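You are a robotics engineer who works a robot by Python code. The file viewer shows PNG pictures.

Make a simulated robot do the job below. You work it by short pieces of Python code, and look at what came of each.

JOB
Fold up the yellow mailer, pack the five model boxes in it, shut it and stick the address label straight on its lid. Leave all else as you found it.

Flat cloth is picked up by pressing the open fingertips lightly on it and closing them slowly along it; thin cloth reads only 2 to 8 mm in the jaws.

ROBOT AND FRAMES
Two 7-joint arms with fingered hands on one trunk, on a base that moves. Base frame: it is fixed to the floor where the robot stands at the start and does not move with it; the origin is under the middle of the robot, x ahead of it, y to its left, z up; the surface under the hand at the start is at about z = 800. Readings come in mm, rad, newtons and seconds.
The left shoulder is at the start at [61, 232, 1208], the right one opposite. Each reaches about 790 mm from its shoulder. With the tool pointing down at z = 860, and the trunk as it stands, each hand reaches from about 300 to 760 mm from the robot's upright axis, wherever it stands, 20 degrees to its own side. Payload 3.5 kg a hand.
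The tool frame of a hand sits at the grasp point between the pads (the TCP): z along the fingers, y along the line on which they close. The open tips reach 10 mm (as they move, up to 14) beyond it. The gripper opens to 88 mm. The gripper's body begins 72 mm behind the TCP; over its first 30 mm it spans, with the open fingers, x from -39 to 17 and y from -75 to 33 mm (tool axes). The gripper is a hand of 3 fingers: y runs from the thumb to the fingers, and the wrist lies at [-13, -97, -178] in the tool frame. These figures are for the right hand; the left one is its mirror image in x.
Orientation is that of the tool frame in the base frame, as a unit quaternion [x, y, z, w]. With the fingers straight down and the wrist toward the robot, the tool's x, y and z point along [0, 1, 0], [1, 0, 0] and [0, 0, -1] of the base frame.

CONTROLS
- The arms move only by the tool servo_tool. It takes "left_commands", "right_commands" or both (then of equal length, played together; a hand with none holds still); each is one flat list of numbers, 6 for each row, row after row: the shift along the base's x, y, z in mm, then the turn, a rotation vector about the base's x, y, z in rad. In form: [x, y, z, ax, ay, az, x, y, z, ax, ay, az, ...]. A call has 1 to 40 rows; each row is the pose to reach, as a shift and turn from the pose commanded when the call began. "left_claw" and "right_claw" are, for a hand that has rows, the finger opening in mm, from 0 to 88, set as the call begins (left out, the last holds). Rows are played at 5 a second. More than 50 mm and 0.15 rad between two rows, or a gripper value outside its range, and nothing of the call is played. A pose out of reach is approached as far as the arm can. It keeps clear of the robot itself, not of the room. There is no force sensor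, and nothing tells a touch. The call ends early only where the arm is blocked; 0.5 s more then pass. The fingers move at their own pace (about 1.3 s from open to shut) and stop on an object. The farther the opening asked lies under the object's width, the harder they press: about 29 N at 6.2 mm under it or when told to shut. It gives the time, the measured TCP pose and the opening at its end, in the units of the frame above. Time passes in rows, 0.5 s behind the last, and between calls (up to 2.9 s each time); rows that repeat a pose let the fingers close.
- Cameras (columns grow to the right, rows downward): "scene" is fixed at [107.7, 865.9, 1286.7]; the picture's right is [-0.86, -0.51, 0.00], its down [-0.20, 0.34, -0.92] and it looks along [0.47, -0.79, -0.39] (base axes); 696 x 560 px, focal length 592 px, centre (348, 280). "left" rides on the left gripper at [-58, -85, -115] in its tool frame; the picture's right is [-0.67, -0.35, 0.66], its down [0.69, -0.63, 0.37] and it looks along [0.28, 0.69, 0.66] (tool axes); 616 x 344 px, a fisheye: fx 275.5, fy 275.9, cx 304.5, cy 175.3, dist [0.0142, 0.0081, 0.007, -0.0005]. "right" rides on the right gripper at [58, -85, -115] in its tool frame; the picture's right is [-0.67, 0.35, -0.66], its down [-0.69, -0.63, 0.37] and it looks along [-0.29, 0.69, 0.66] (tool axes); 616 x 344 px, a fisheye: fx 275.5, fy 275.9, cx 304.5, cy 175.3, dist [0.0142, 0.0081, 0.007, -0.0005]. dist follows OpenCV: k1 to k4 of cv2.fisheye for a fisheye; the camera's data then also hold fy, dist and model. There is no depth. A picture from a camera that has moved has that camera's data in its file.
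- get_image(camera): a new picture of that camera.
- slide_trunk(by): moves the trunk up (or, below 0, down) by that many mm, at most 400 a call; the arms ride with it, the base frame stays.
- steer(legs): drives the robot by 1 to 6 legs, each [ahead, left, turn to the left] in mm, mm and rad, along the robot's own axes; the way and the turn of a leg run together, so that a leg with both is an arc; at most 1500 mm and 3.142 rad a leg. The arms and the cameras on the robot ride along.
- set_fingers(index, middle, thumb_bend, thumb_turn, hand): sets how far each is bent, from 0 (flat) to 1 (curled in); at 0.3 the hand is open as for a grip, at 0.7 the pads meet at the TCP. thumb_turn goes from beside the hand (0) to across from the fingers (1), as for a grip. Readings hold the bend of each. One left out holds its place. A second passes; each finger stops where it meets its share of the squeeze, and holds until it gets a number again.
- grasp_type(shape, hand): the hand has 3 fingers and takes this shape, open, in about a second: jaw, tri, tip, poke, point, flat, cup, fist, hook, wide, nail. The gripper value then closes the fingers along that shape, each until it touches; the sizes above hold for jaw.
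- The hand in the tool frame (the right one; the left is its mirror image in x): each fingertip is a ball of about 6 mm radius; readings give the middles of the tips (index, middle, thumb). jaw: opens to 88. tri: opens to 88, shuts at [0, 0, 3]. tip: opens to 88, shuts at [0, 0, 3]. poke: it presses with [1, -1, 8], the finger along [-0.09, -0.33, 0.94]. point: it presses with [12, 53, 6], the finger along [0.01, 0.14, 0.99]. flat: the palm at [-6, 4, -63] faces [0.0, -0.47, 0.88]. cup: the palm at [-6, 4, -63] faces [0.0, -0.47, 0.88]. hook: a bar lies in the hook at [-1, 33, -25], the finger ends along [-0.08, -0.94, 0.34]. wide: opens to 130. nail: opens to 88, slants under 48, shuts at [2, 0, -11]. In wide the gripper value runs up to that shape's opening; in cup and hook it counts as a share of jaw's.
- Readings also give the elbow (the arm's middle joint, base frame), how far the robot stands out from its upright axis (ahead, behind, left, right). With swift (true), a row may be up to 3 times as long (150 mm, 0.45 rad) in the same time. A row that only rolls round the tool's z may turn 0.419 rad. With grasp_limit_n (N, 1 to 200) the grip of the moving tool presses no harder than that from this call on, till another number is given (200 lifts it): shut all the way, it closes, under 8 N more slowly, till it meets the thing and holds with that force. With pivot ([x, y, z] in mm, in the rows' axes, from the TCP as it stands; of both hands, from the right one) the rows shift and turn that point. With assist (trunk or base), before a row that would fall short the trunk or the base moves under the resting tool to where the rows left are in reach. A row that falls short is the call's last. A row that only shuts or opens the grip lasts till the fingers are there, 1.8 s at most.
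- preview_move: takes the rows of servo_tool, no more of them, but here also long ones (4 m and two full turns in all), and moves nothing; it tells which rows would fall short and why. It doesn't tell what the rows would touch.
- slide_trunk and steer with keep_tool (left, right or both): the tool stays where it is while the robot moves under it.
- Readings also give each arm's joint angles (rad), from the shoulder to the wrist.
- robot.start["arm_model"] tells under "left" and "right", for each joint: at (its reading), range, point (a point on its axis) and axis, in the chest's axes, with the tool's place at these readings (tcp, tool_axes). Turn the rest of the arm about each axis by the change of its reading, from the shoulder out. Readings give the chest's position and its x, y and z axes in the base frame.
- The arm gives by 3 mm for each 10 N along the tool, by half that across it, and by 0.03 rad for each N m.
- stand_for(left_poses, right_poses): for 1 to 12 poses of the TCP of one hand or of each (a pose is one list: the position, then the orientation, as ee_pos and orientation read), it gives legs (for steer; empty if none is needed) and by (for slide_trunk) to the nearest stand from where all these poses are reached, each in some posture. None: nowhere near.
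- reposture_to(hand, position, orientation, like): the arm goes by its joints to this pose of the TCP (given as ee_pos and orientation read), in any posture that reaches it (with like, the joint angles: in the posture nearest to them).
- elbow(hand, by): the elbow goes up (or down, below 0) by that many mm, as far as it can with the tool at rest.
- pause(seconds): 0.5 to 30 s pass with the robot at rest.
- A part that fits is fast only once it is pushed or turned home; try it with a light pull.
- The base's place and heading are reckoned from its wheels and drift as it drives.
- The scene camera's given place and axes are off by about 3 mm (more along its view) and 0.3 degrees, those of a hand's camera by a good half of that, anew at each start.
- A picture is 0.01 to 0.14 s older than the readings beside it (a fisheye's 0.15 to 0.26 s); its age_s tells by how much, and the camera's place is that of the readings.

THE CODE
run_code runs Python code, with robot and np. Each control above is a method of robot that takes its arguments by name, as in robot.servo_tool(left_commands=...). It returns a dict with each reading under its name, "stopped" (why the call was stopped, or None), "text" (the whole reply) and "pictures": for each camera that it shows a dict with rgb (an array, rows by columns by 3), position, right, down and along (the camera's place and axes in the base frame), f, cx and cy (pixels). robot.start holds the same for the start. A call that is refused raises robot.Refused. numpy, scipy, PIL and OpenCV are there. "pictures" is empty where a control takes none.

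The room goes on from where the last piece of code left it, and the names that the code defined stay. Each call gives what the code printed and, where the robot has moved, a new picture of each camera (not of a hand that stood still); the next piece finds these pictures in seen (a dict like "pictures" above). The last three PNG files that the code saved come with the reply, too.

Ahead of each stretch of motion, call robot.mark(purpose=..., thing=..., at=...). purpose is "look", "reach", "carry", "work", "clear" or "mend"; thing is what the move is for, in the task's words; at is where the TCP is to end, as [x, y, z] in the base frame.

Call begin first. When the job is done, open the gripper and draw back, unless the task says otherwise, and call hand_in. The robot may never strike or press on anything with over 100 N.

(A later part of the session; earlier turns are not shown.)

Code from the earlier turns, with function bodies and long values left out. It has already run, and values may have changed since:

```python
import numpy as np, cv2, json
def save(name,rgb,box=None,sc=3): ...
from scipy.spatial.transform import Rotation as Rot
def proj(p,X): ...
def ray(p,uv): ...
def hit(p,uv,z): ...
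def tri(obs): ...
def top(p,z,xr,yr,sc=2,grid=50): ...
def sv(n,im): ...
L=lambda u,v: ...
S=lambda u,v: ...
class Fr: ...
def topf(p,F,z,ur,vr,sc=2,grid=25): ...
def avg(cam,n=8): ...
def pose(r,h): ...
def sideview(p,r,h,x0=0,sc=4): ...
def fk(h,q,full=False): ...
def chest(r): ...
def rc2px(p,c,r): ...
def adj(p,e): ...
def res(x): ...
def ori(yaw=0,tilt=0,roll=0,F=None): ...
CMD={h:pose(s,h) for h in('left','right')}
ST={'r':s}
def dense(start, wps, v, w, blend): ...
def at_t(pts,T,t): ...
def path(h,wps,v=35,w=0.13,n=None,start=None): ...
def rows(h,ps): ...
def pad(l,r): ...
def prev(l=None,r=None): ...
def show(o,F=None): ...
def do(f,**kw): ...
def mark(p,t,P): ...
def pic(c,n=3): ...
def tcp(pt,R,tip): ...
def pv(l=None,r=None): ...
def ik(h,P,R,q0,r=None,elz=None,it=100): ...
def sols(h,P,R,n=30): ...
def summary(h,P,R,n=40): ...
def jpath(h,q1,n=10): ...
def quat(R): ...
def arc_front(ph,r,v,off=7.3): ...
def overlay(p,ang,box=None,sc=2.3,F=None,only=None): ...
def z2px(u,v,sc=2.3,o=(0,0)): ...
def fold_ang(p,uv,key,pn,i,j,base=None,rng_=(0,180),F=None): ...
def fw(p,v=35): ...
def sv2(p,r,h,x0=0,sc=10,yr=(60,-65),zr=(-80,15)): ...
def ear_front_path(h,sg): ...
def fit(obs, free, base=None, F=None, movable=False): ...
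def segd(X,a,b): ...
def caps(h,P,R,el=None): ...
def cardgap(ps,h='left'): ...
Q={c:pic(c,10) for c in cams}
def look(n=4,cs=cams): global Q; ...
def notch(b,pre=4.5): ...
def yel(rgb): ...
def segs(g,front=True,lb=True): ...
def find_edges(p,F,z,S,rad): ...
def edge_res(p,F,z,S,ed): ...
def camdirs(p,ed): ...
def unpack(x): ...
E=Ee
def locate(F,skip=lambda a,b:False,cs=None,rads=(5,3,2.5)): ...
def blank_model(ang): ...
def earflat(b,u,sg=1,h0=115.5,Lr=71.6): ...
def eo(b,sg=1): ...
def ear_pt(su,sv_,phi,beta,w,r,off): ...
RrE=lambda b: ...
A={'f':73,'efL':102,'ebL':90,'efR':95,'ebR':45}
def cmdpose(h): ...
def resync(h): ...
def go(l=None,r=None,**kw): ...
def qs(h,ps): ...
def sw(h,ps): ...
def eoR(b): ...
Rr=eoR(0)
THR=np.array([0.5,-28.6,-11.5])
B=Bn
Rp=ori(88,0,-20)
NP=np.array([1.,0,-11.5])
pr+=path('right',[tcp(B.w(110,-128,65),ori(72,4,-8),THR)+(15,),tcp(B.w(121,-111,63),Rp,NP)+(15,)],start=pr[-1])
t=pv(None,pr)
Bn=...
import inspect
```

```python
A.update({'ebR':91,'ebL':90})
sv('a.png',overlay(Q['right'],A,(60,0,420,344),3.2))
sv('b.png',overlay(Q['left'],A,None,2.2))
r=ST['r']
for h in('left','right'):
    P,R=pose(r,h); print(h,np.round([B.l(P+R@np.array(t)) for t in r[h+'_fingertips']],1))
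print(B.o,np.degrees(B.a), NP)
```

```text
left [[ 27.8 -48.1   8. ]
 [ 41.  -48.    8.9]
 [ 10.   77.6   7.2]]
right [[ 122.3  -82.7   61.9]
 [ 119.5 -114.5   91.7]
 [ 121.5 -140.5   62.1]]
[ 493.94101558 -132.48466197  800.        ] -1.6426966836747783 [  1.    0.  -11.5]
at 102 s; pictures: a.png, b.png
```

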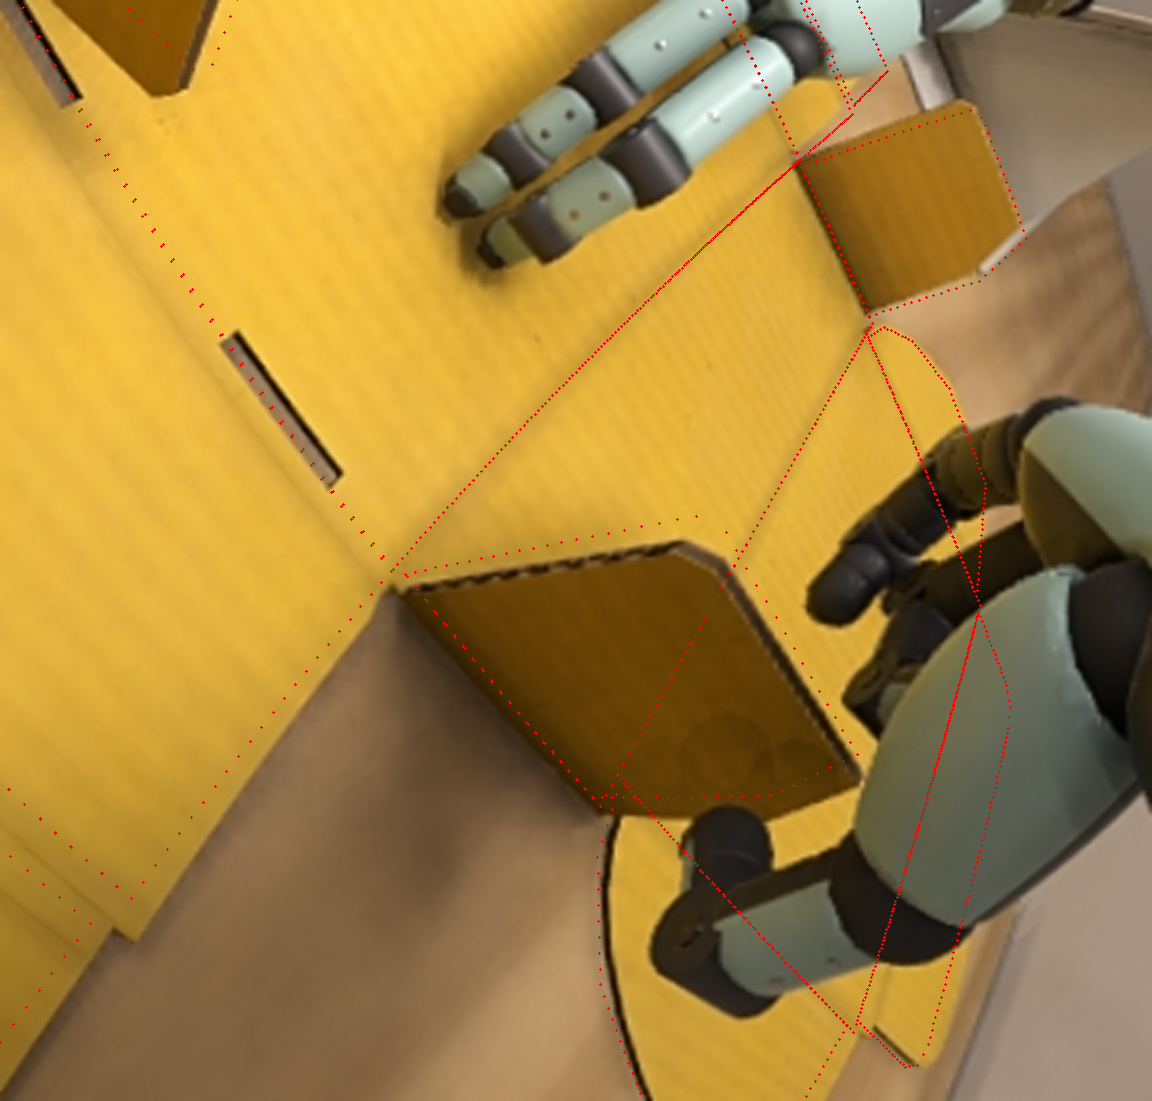

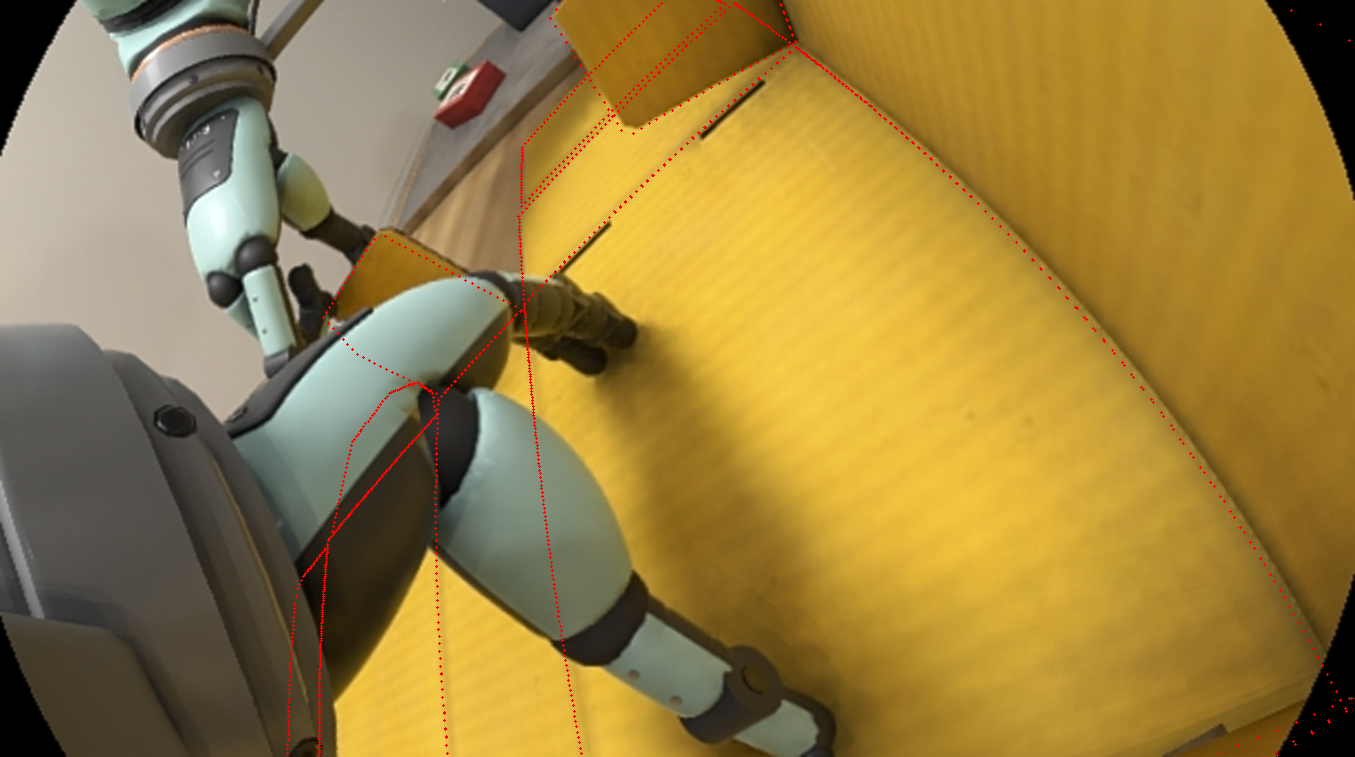

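```python
a=topf(Q['right'],B,1.7,(-100,180),(-290,130),3)
b=topf(Q['left'],B,1.7,(-100,180),(-290,130),3)
c=topf(Q['scene'],B,1.7,(-100,380),(-290,290),2)
sv('a.png',a); sv('b.png',b); sv('c.png',c)
print(E)
```

```text
{'left': array([1.53648137e+00, 4.22137375e-01, 2.70228235e-01, 1.73598369e-04,
       4.91054734e-04, 1.01510646e-03]), 'right': array([-6.99405430e-01, -1.26452827e-01, -1.24978164e+00,  1.04910551e-03,
       -8.30786282e-04,  1.12884378e-03]), 'scene': array([ 1.87732185e+00, -1.95902144e-01, -4.97908694e+00,  1.14624517e-03,
        4.12363875e-03,  8.33480782e-04])}
at 102 s; pictures: a.png, b.png, c.png
```

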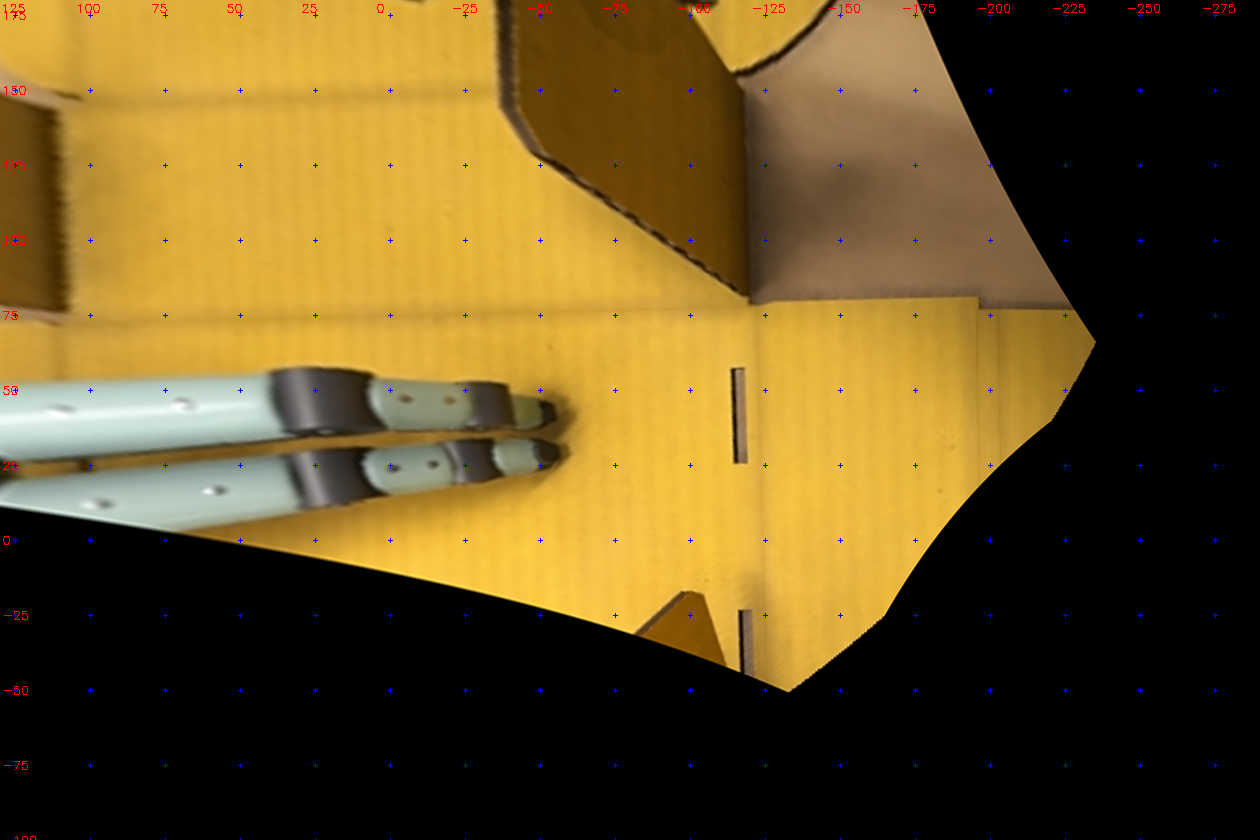

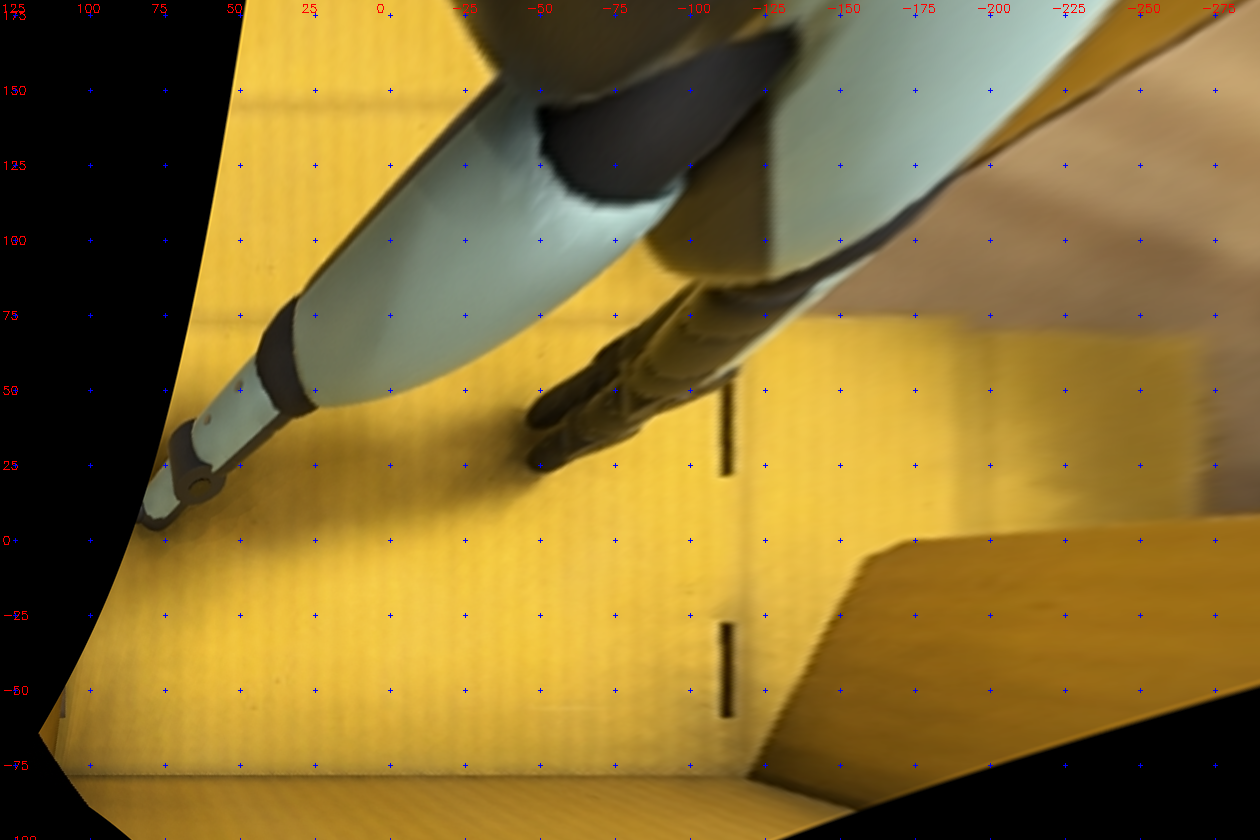

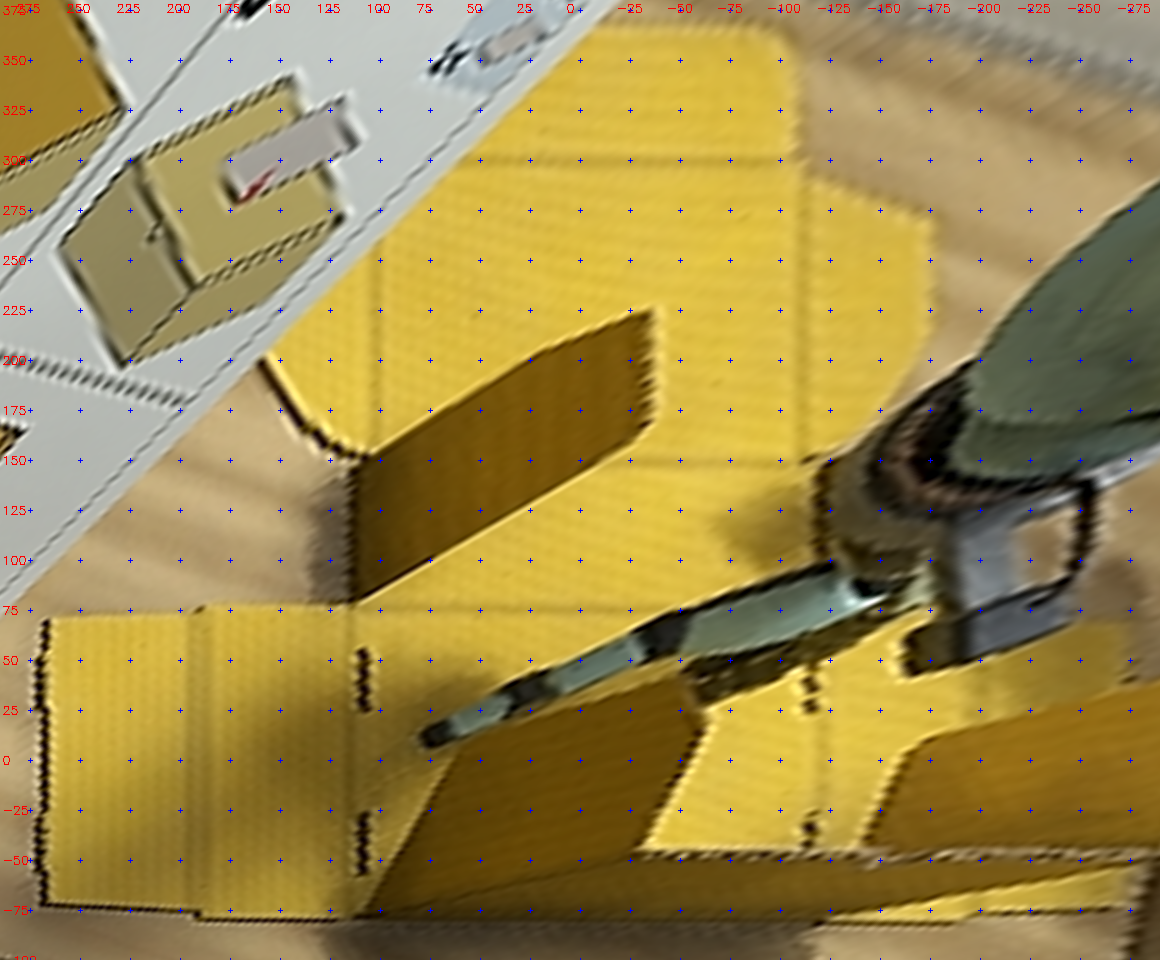

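```python
Rr=ori(88,0,-20)
def backarc(phi,w=62.5,r=46,v=-116.5,u0=78):
    f=np.radians(phi); return tcp(B.w(u0+r*np.cos(f)-w*np.sin(f),v,1+r*np.sin(f)+w*np.cos(f)),Rr,NP)
arc=[backarc(p) for p in np.linspace(0,90,10)]
print(sw('right',arc)); print(pv(r=arc))
mark('reach','right back ear of the mailer',arc[0][0])
o=go(r=path('right',[arc[0]],n=2)+[arc[0]]*7,rc=0)
r=ST['r']; P,R=pose(r,'right'); print(np.round([B.l(P+R@np.array(t)) for t in r['right_fingertips']],1), r['right_bend'])
```

```text
[549. 536. 522. 509. 496. 485. 474. 466. 459. 455.]
every row is in reach
t 104.7 stopped None
left tcp(box) [22.  14.7  0.9] err [ 1.3 -0.8  5.9] [ 0.1 -0.3  0.1] w 115.1 wide [0.2, 0.2, 0.0, 1.0]
   tips tool [[-4.7, 63.0, -6.1], [8.3, 65.2, -6.9], [-1.2, -63.9, -7.4]] box [[27.9, -48.1, 8.0], [41.1, -48.0, 8.9], [10.1, 77.6, 7.2]]
   q [1.578, 0.112, -2.009, 0.824, -0.565, 0.531, 1.927] elbow [350.8, 158.7, 1134.4]
right tcp(box) [ 130.  -118.4   53.2] err [ 1.1 -1.8  0.2] [0.3 0.1 0.1] w 0.0 nail [0.77, 0.94, 0.5, 1.0]
   tips tool [[3.7, 2.4, -11.1], [-6.7, -3.1, -40.0], [2.1, -10.2, -11.9]] box [[122.8, -115.8, 62.4], [122.6, -121.5, 93.1], [123.6, -128.5, 63.6]]
   q [0.983, 0.815, -0.822, 1.011, 2.101, -1.15, -1.248] elbow [284.5, -404.8, 1070.9]
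chest [3.7, -0.1, 1184.4] [-1.4, 4.1, 0.002]
[[ 122.8 -115.8   62.4]
 [ 122.6 -121.5   93.1]
 [ 123.6 -128.5   63.6]] [0.77, 0.94, 0.5, 1.0]
at 105 s; pictures: scene, right
```

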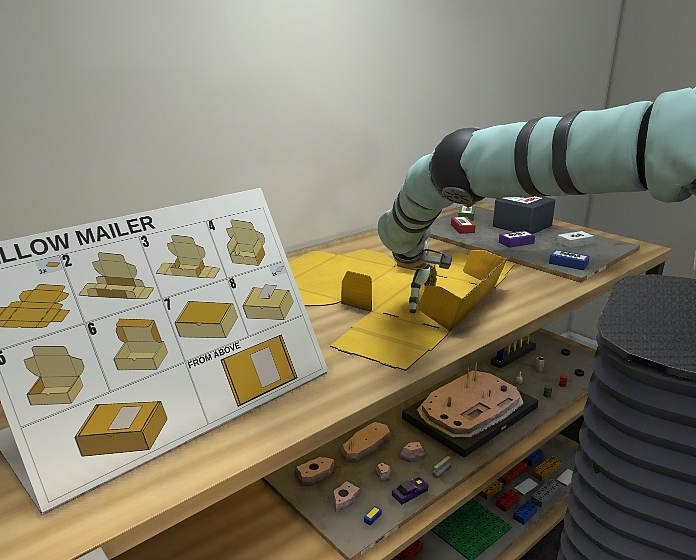

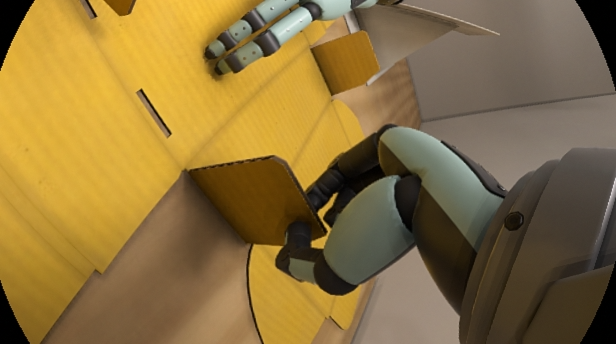

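```python
look()
save('a.png',Q['right']['rgb'],(170,130,410,290),5)
save('b.png',Q['left']['rgb'],(90,60,270,200),6)
```

```text
at 105 s; pictures: a.png, b.png
```

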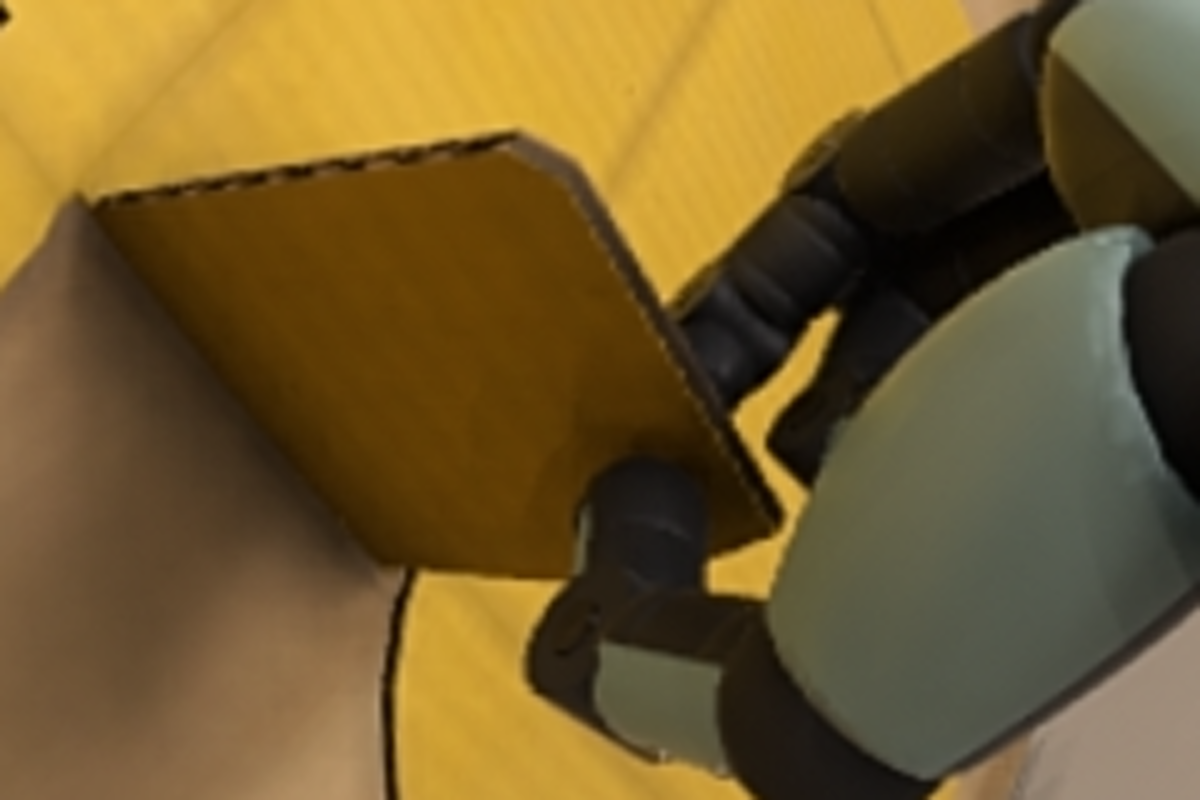

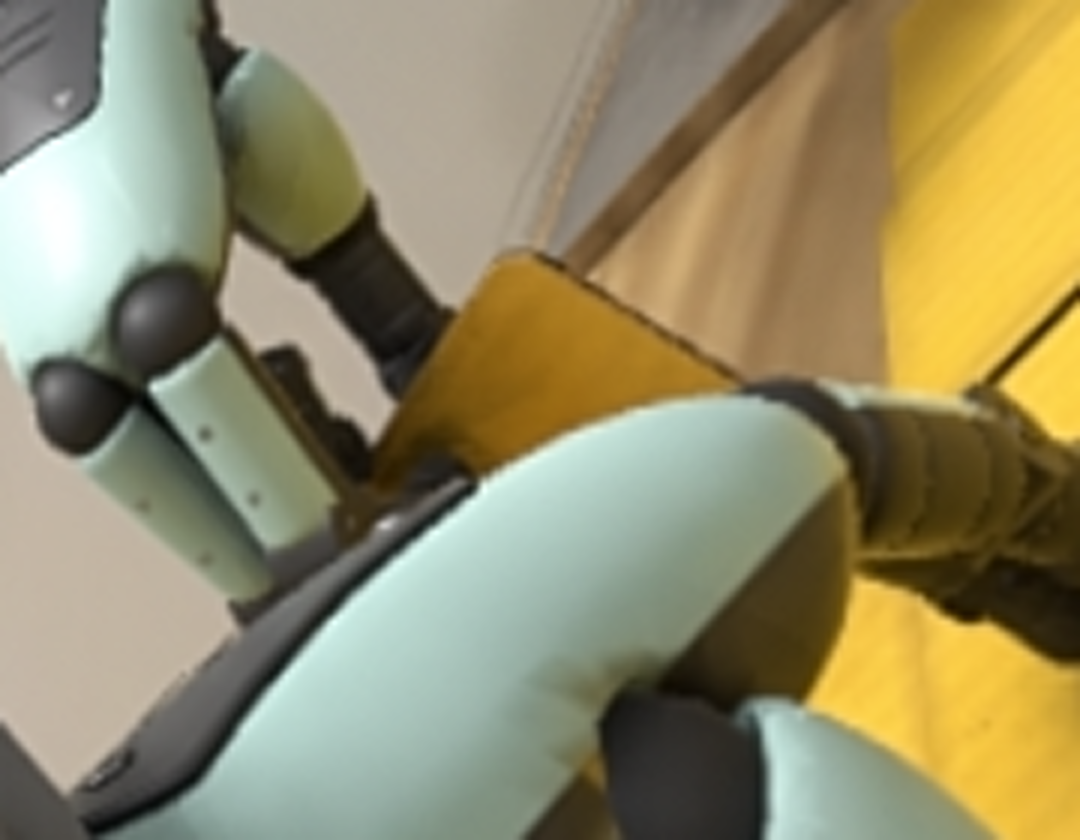

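```python
r=ST['r']; P,R=pose(r,'left')
for n,(a,b,rad) in caps('left',P,R,np.array(r['left_elbow'])).items(): print(n,np.round(B.l(a)),np.round(B.l(b)),rad,'max u',round(max(B.l(a)[0],B.l(b)[0])+rad))
NP2=np.array([2.9,-3.9,-11.5])
def backarc(phi,w=62.0,r=44.3,u0=78.0):
    f=np.radians(phi); v=np.interp(phi,[0,90],[-120.2,-116.5]); return tcp(B.w(u0+r*np.cos(f)-w*np.sin(f),v,1+r*np.sin(f)+w*np.cos(f)),Rr,NP2)
phis=[2,6,13,21,30,39,48,57,65,72,78,82,84]
arc=[backarc(p) for p in phis]
print(np.round(B.l(CMD['right'][0]),1),np.round(B.l(backarc(0)[0]),1)); print(pv(r=arc))
```

```text
wrist [ 17. 115. 177.] [ 22.  88. 142.] 46 max u 68
cuff [ 26.  66. 113.] [ 25.  70. 118.] 34 max u 60
cam [-50.  91. 114.] [-56. 100. 124.] 19 max u -31
camarm [ -1.  89. 125.] [-51.  96. 119.] 10 max u 9
palm1 [18. -9. 65.] [13. 45. 92.] 12 max u 30
palm2 [43. -5. 65.] [40. 50. 93.] 12 max u 55
thumb [16. 35. 69.] [16. 49. 44.] 15 max u 31
fore [ 17. 115. 177.] [-151.  287.  334.] 48 max u 65
[ 128.9 -116.7   53. ] [ 129.1 -116.5   53.2]
every row is in reach
at 105 s; pictures: scene
```

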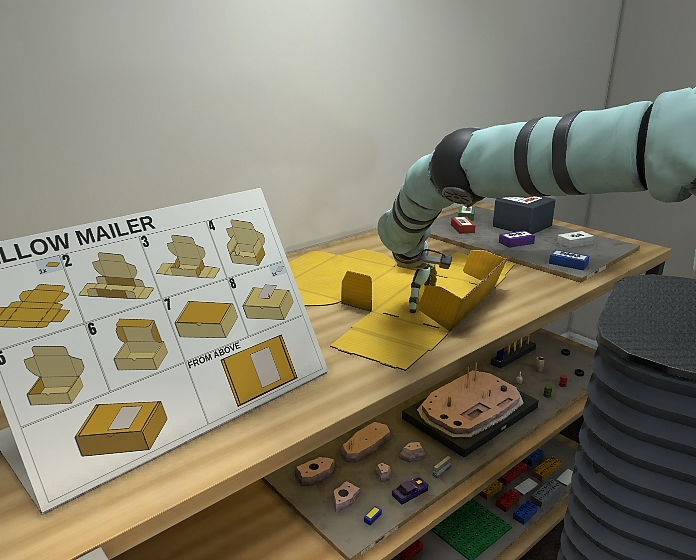

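```python
phis=[2,6,13,21,30,39,48,57,65,72,78,83,86,88]
arc=[backarc(p) for p in phis]
mark('work','back wall of the mailer',arc[-1][0])
o=go(r=arc)
look()
A['b']=88
sv('a.png',overlay(Q['right'],A,None,2.2)); sv('b.png',overlay(Q['left'],A,None,2.2)); sv('c.png',overlay(Q['scene'],A,(250,130,560,400),4))
```

```text
t 108.1 stopped None
left tcp(box) [19.4 15.7  0.7] err [-1.3  0.3  5.7] [ 0.2 -0.3  0.1] w 115.4 wide [0.23, 0.2, 0.0, 1.0]
   tips tool [[-5.1, 59.8, -4.8], [8.4, 64.7, -5.8], [-0.1, -63.1, -6.3]] box [[24.4, -44.0, 6.3], [38.5, -46.5, 7.5], [8.7, 78.0, 6.1]]
   q [1.574, 0.105, -2.011, 0.81, -0.567, 0.543, 1.922] elbow [346.9, 157.2, 1130.9]
right tcp(box) [  19.3 -111.8   48.9] err [-5.1  1.1 11.3] [ 0.2 -0.6 -0. ] w 0.0 nail [0.77, 1.0, 0.5, 1.0]
   tips tool [[3.7, 2.4, -11.1], [-6.8, -0.5, -50.1], [2.7, -8.5, -13.3]] box [[12.0, -109.2, 58.0], [8.0, -112.1, 98.2], [11.8, -120.1, 60.4]]
   q [0.752, 1.105, -0.871, 1.625, 1.913, -0.887, -1.012] elbow [211.5, -475.3, 1084.6]
chest [-2.0, 0.0, 1183.1] [-1.5, 4.1, 0.002]
at 108 s; pictures: scene, right, left, a.png, b.png, c.png
```

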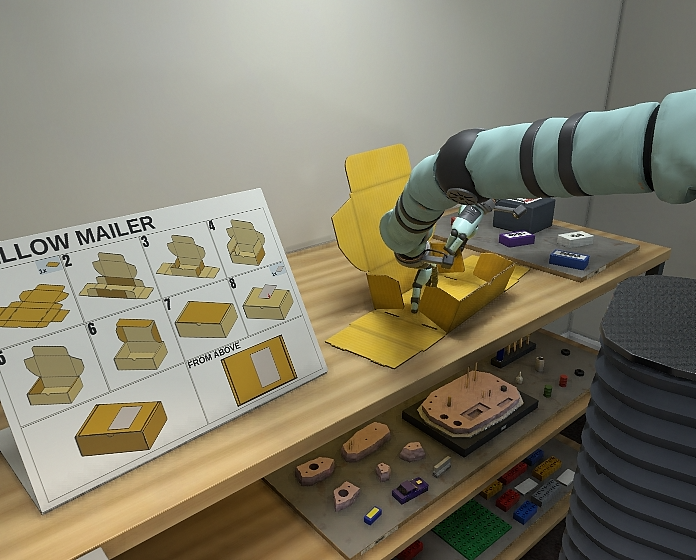

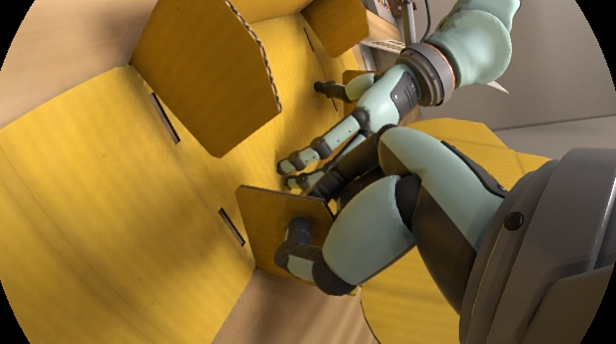

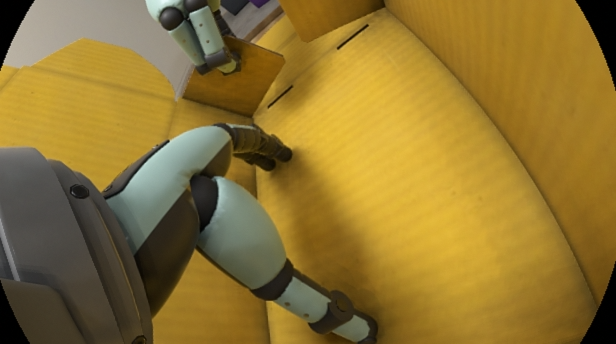

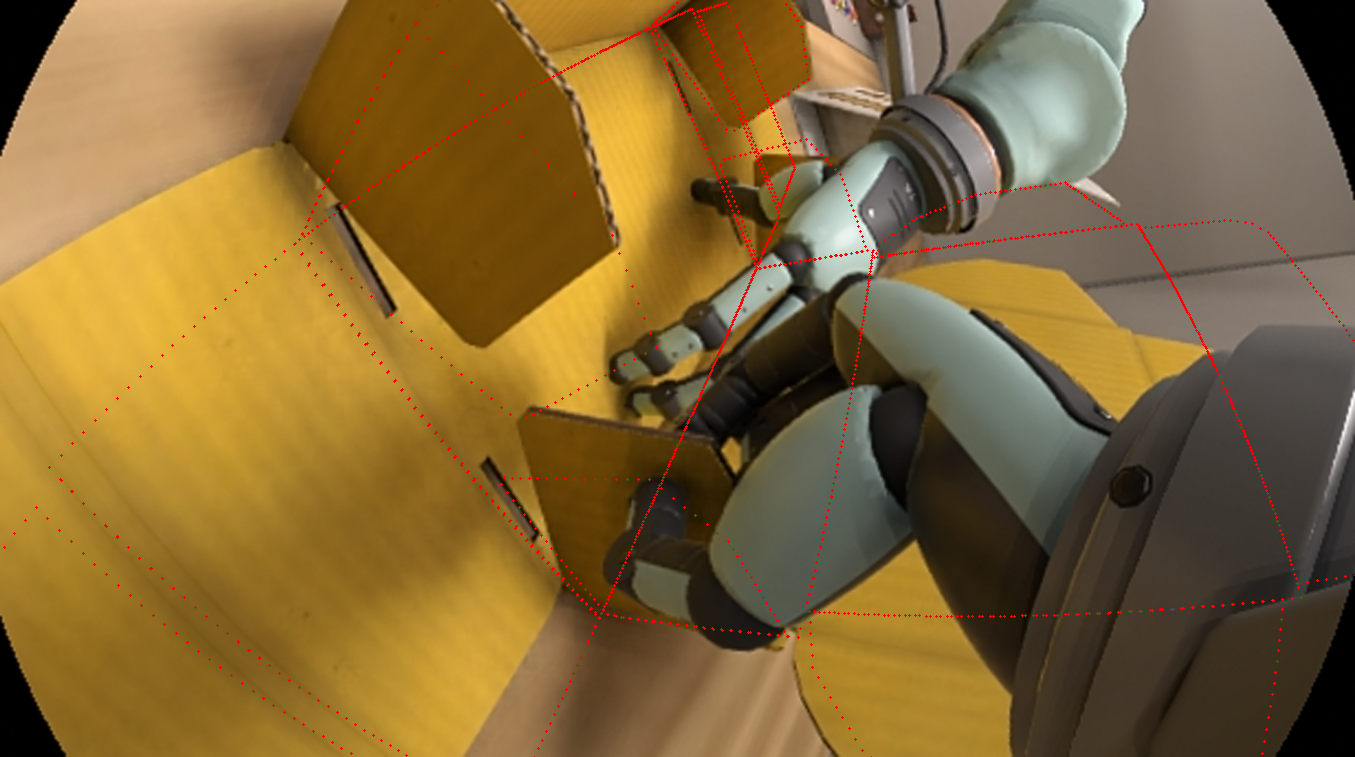

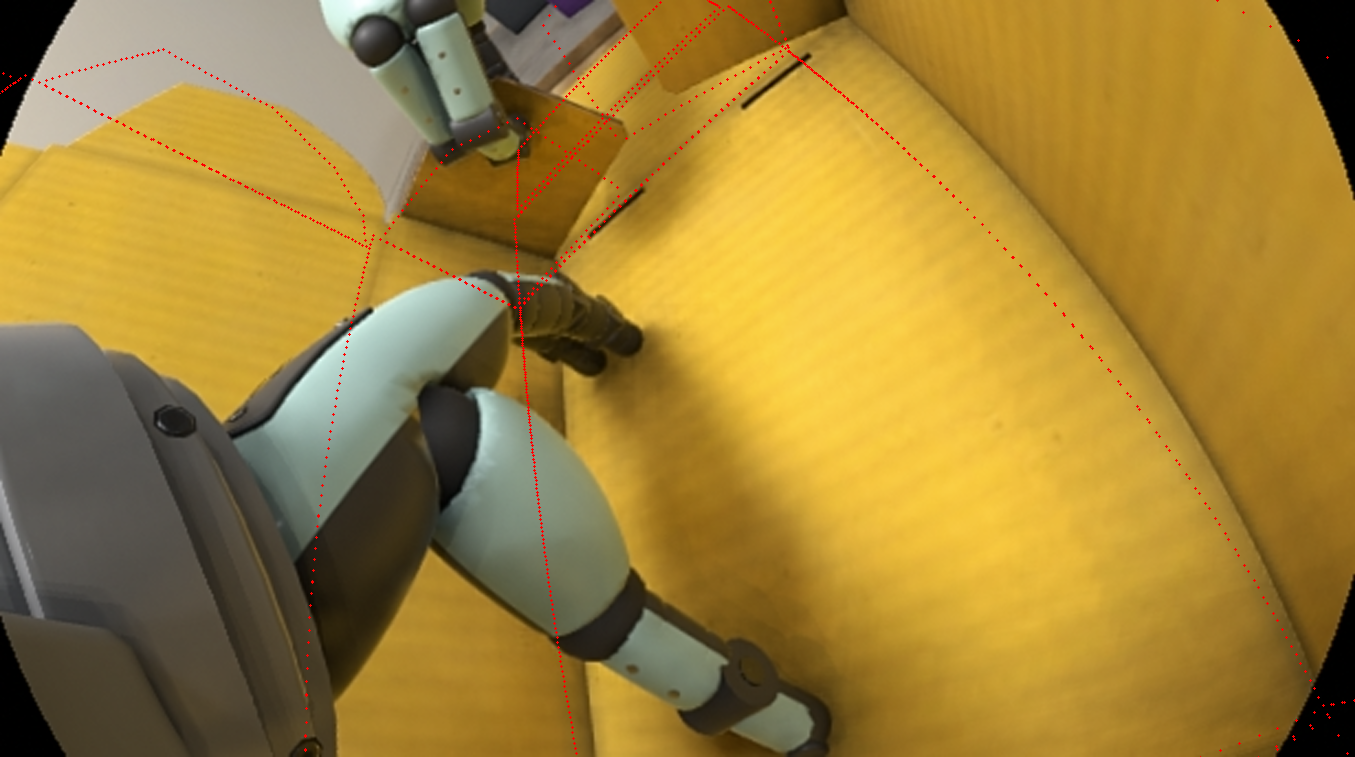

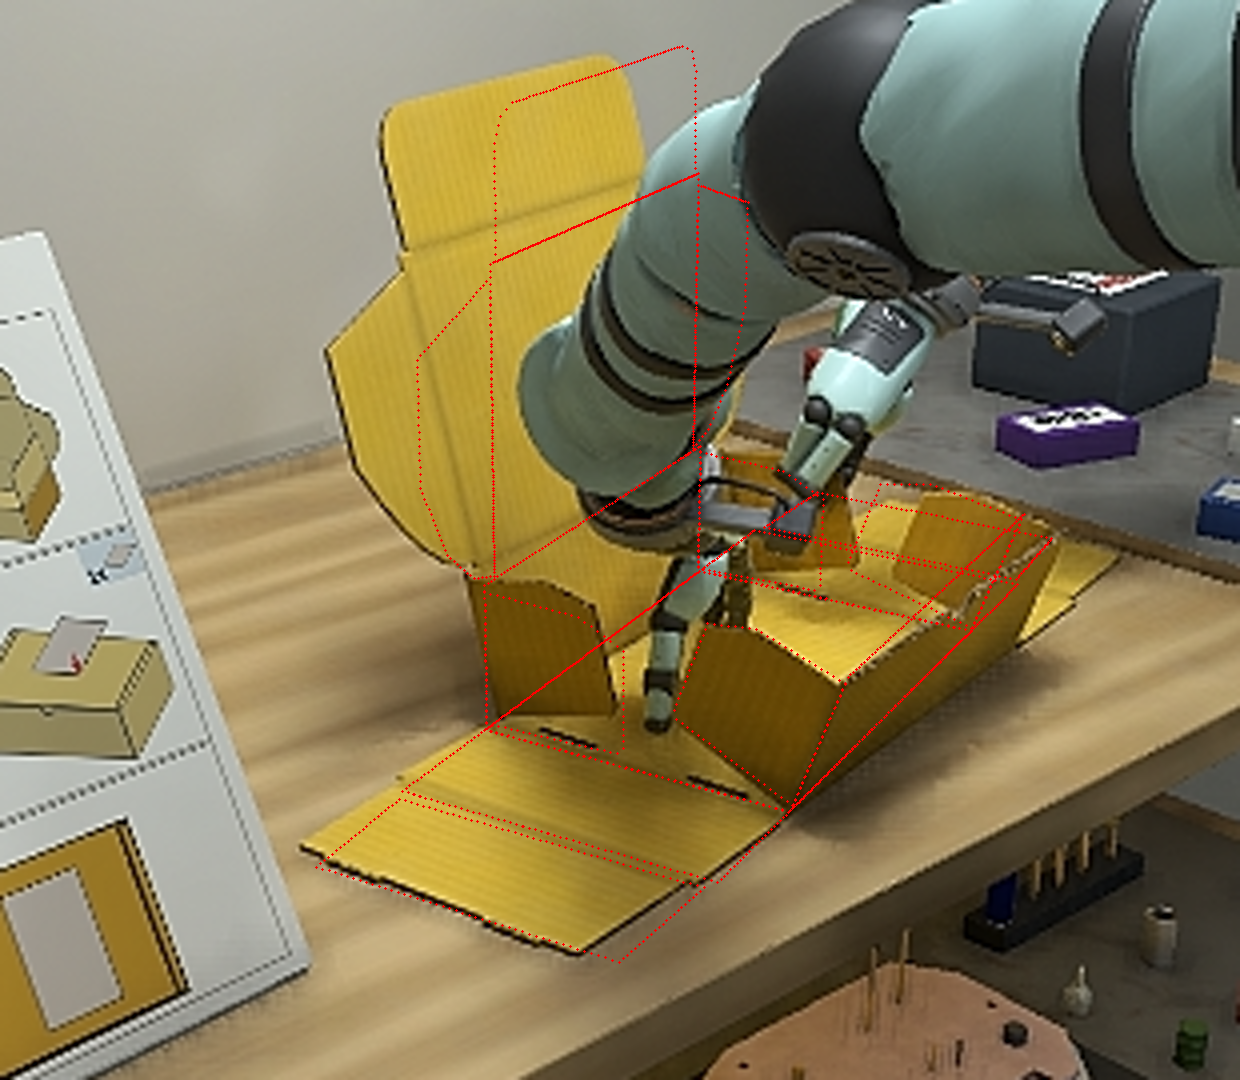

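```python
pv_=B.w(8,78,0); 
def turnF(F,deg,about,du=0,dv=0):
    a=np.radians(deg); Rz=Rot.from_euler('z',a).as_matrix(); o=about+Rz@(F.o-about); G=Fr(o[0],o[1],F.a+a); o=G.w(du,dv,0); return Fr(o[0],o[1],G.a)
B1=turnF(B,-6,pv_,0,-3)
for c,n in(('right','a'),('left','b')): sv(n+'.png',topf(Q[c],B1,1.7,(-110,110),(-290,150),3))
sv('c.png',topf(Q['scene'],B1,1.7,(-130,130),(-290,290),2.3))
print(ST['r']['text'])
```

```text
clock: 108.1
left_ee_pos: [513.8, -117.3, 800.7]
left_orientation: [0.998, 0.07, 0.003, 0.007]
left_grip_width: 115.4
left_shape: wide
left_bend: [0.23, 0.2, 0.0, 1.0]
left_fingertips: [[-5.1, 59.8, -4.8], [8.4, 64.7, -5.8], [-0.1, -63.1, -6.3]]
left_joint angles: [1.574, 0.105, -2.011, 0.81, -0.567, 0.543, 1.922]
left_elbow: [346.9, 157.2, 1130.9]
right_ee_pos: [510.0, -244.8, 848.9]
right_orientation: [0.032, 0.983, -0.004, 0.179]
right_grip_width: 0.0
right_shape: nail
right_bend: [0.77, 1.0, 0.5, 1.0]
right_fingertips: [[3.7, 2.4, -11.1], [-6.8, -0.5, -50.1], [2.7, -8.5, -13.3]]
right_joint angles: [0.752, 1.105, -0.871, 1.625, 1.913, -0.887, -1.012]
right_elbow: [211.5, -475.3, 1084.6]
right joints allow a turn about the tool's z of: [2.618, -3.665]
trunk travel left (down, up): [-260.0, 195.0]
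robot x, y, heading: [-1.5, 4.1, 0.002]
stands out: [565.0, 230.0, 310.0, 547.0]
chest position: [-2.0, 0.0, 1183.1]
chest axes: [[0.9951, 0.0, -0.0985], [0.0, 1.0, -0.0004], [0.0985, 0.0004, 0.9951]]
at 108 s; pictures: a.png, b.png, c.png
```

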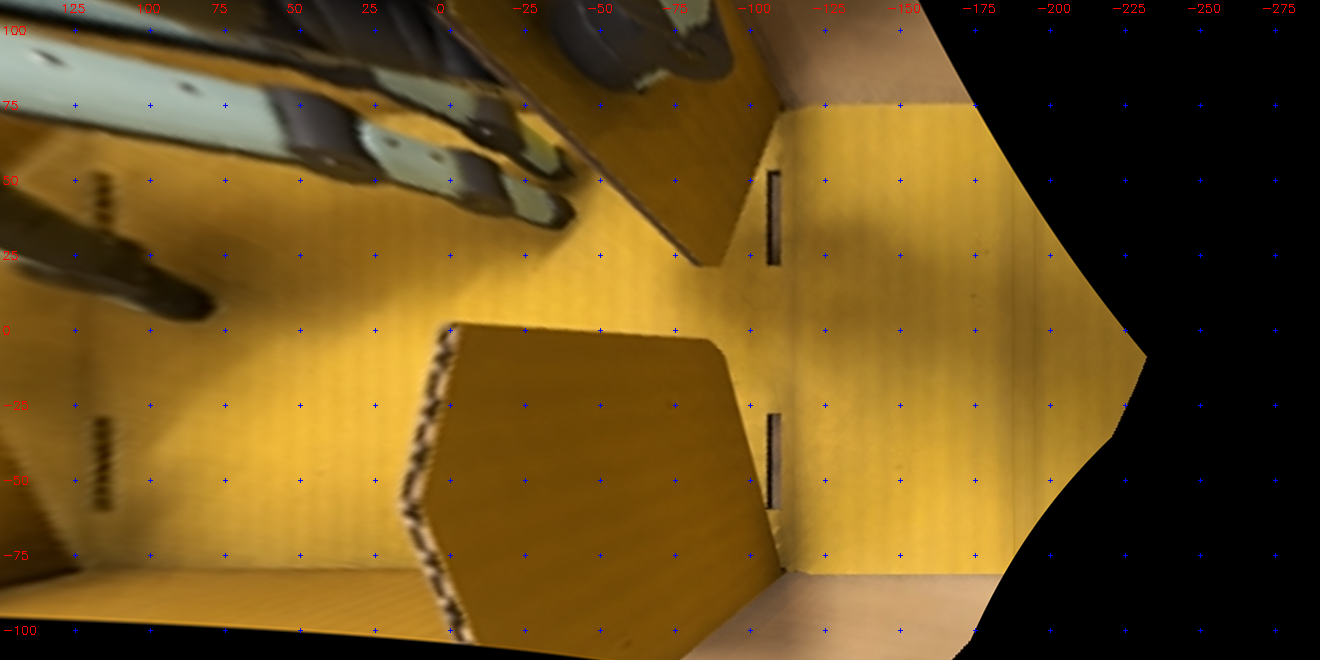

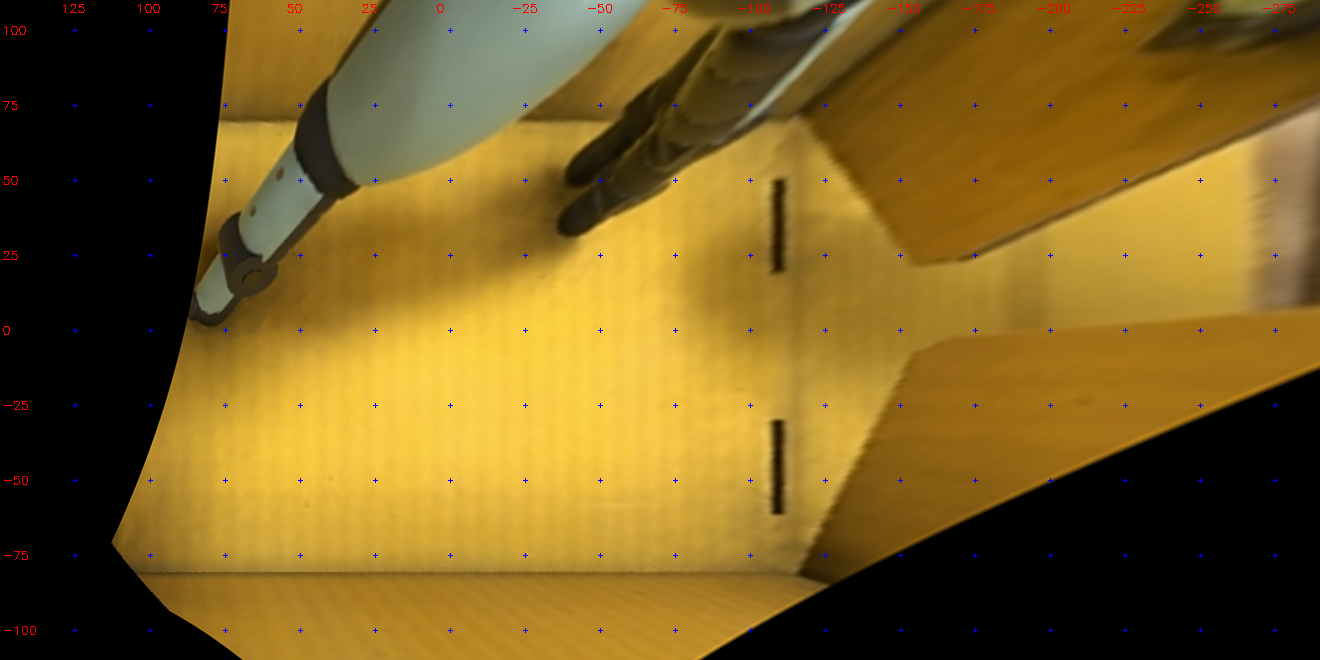

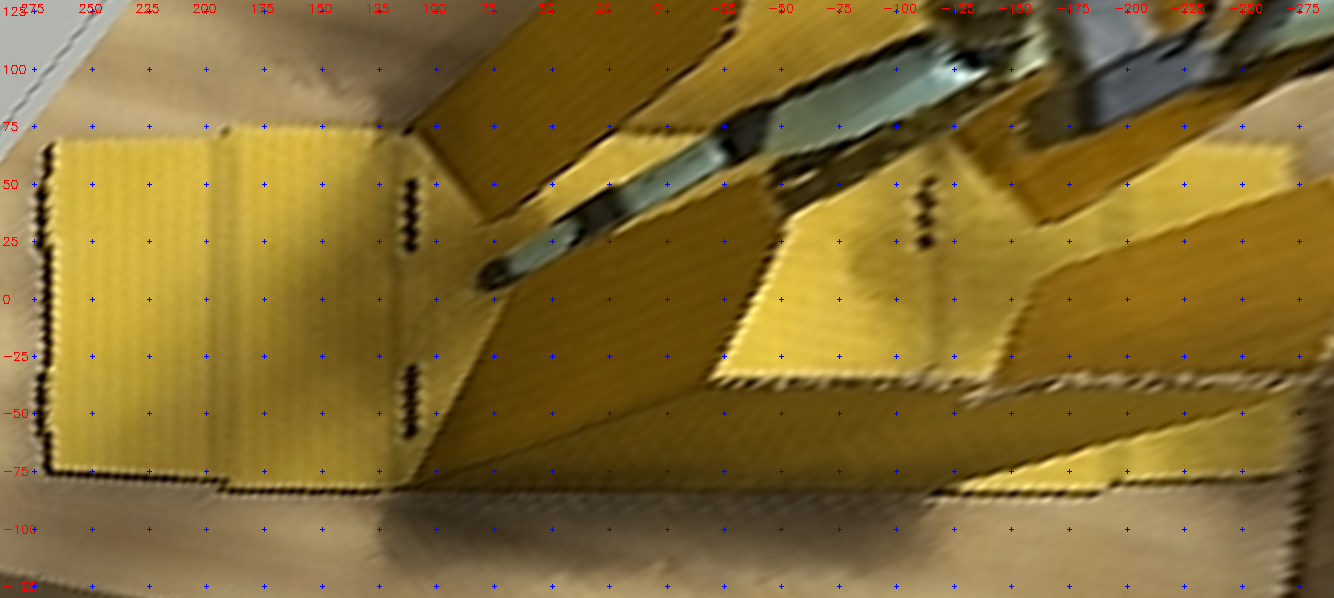

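```python
o_=B1.w(-4,2.5,0); Bold=B; B=Fr(o_[0],o_[1],B1.a); print(B.o,np.degrees(B.a))
r=ST['r']
for h in('left','right'):
    P,R=pose(r,h); print(h,np.round([B.l(P+R@np.array(t)) for t in r[h+'_fingertips']],1))
for p in [(265,-375,800),(740,-505,800),(532,203,800),(470,440,800),(306,-60,800)]: print(np.round(B.l(np.array(p,float))))
A['b']=76
sv('a.png',overlay(Q['scene'],A,(250,130,560,400),4))
sv('b.png',topf(Q['scene'],B,0,(-200,200),(-420,-180),3))
sv('c.png',overlay(Q['right'],A,None,2.2))
```

```text
[ 481.8402094  -130.95277142  800.        ] -7.642696683674779
left [[ 41.1 -41.1   6.3]
 [ 55.4 -42.2   7.5]
 [ 12.7  78.6   6.1]]
right [[  35.5 -107.2   58. ]
 [  31.8 -110.5   98.2]
 [  36.4 -118.1   60.4]]
[-182. -271.    0.]
[ 306. -336.    0.]
[  5. 338.   0.]
[-88. 564.   0.]
[-184.   47.    0.]
at 108 s; pictures: a.png, b.png, c.png
```

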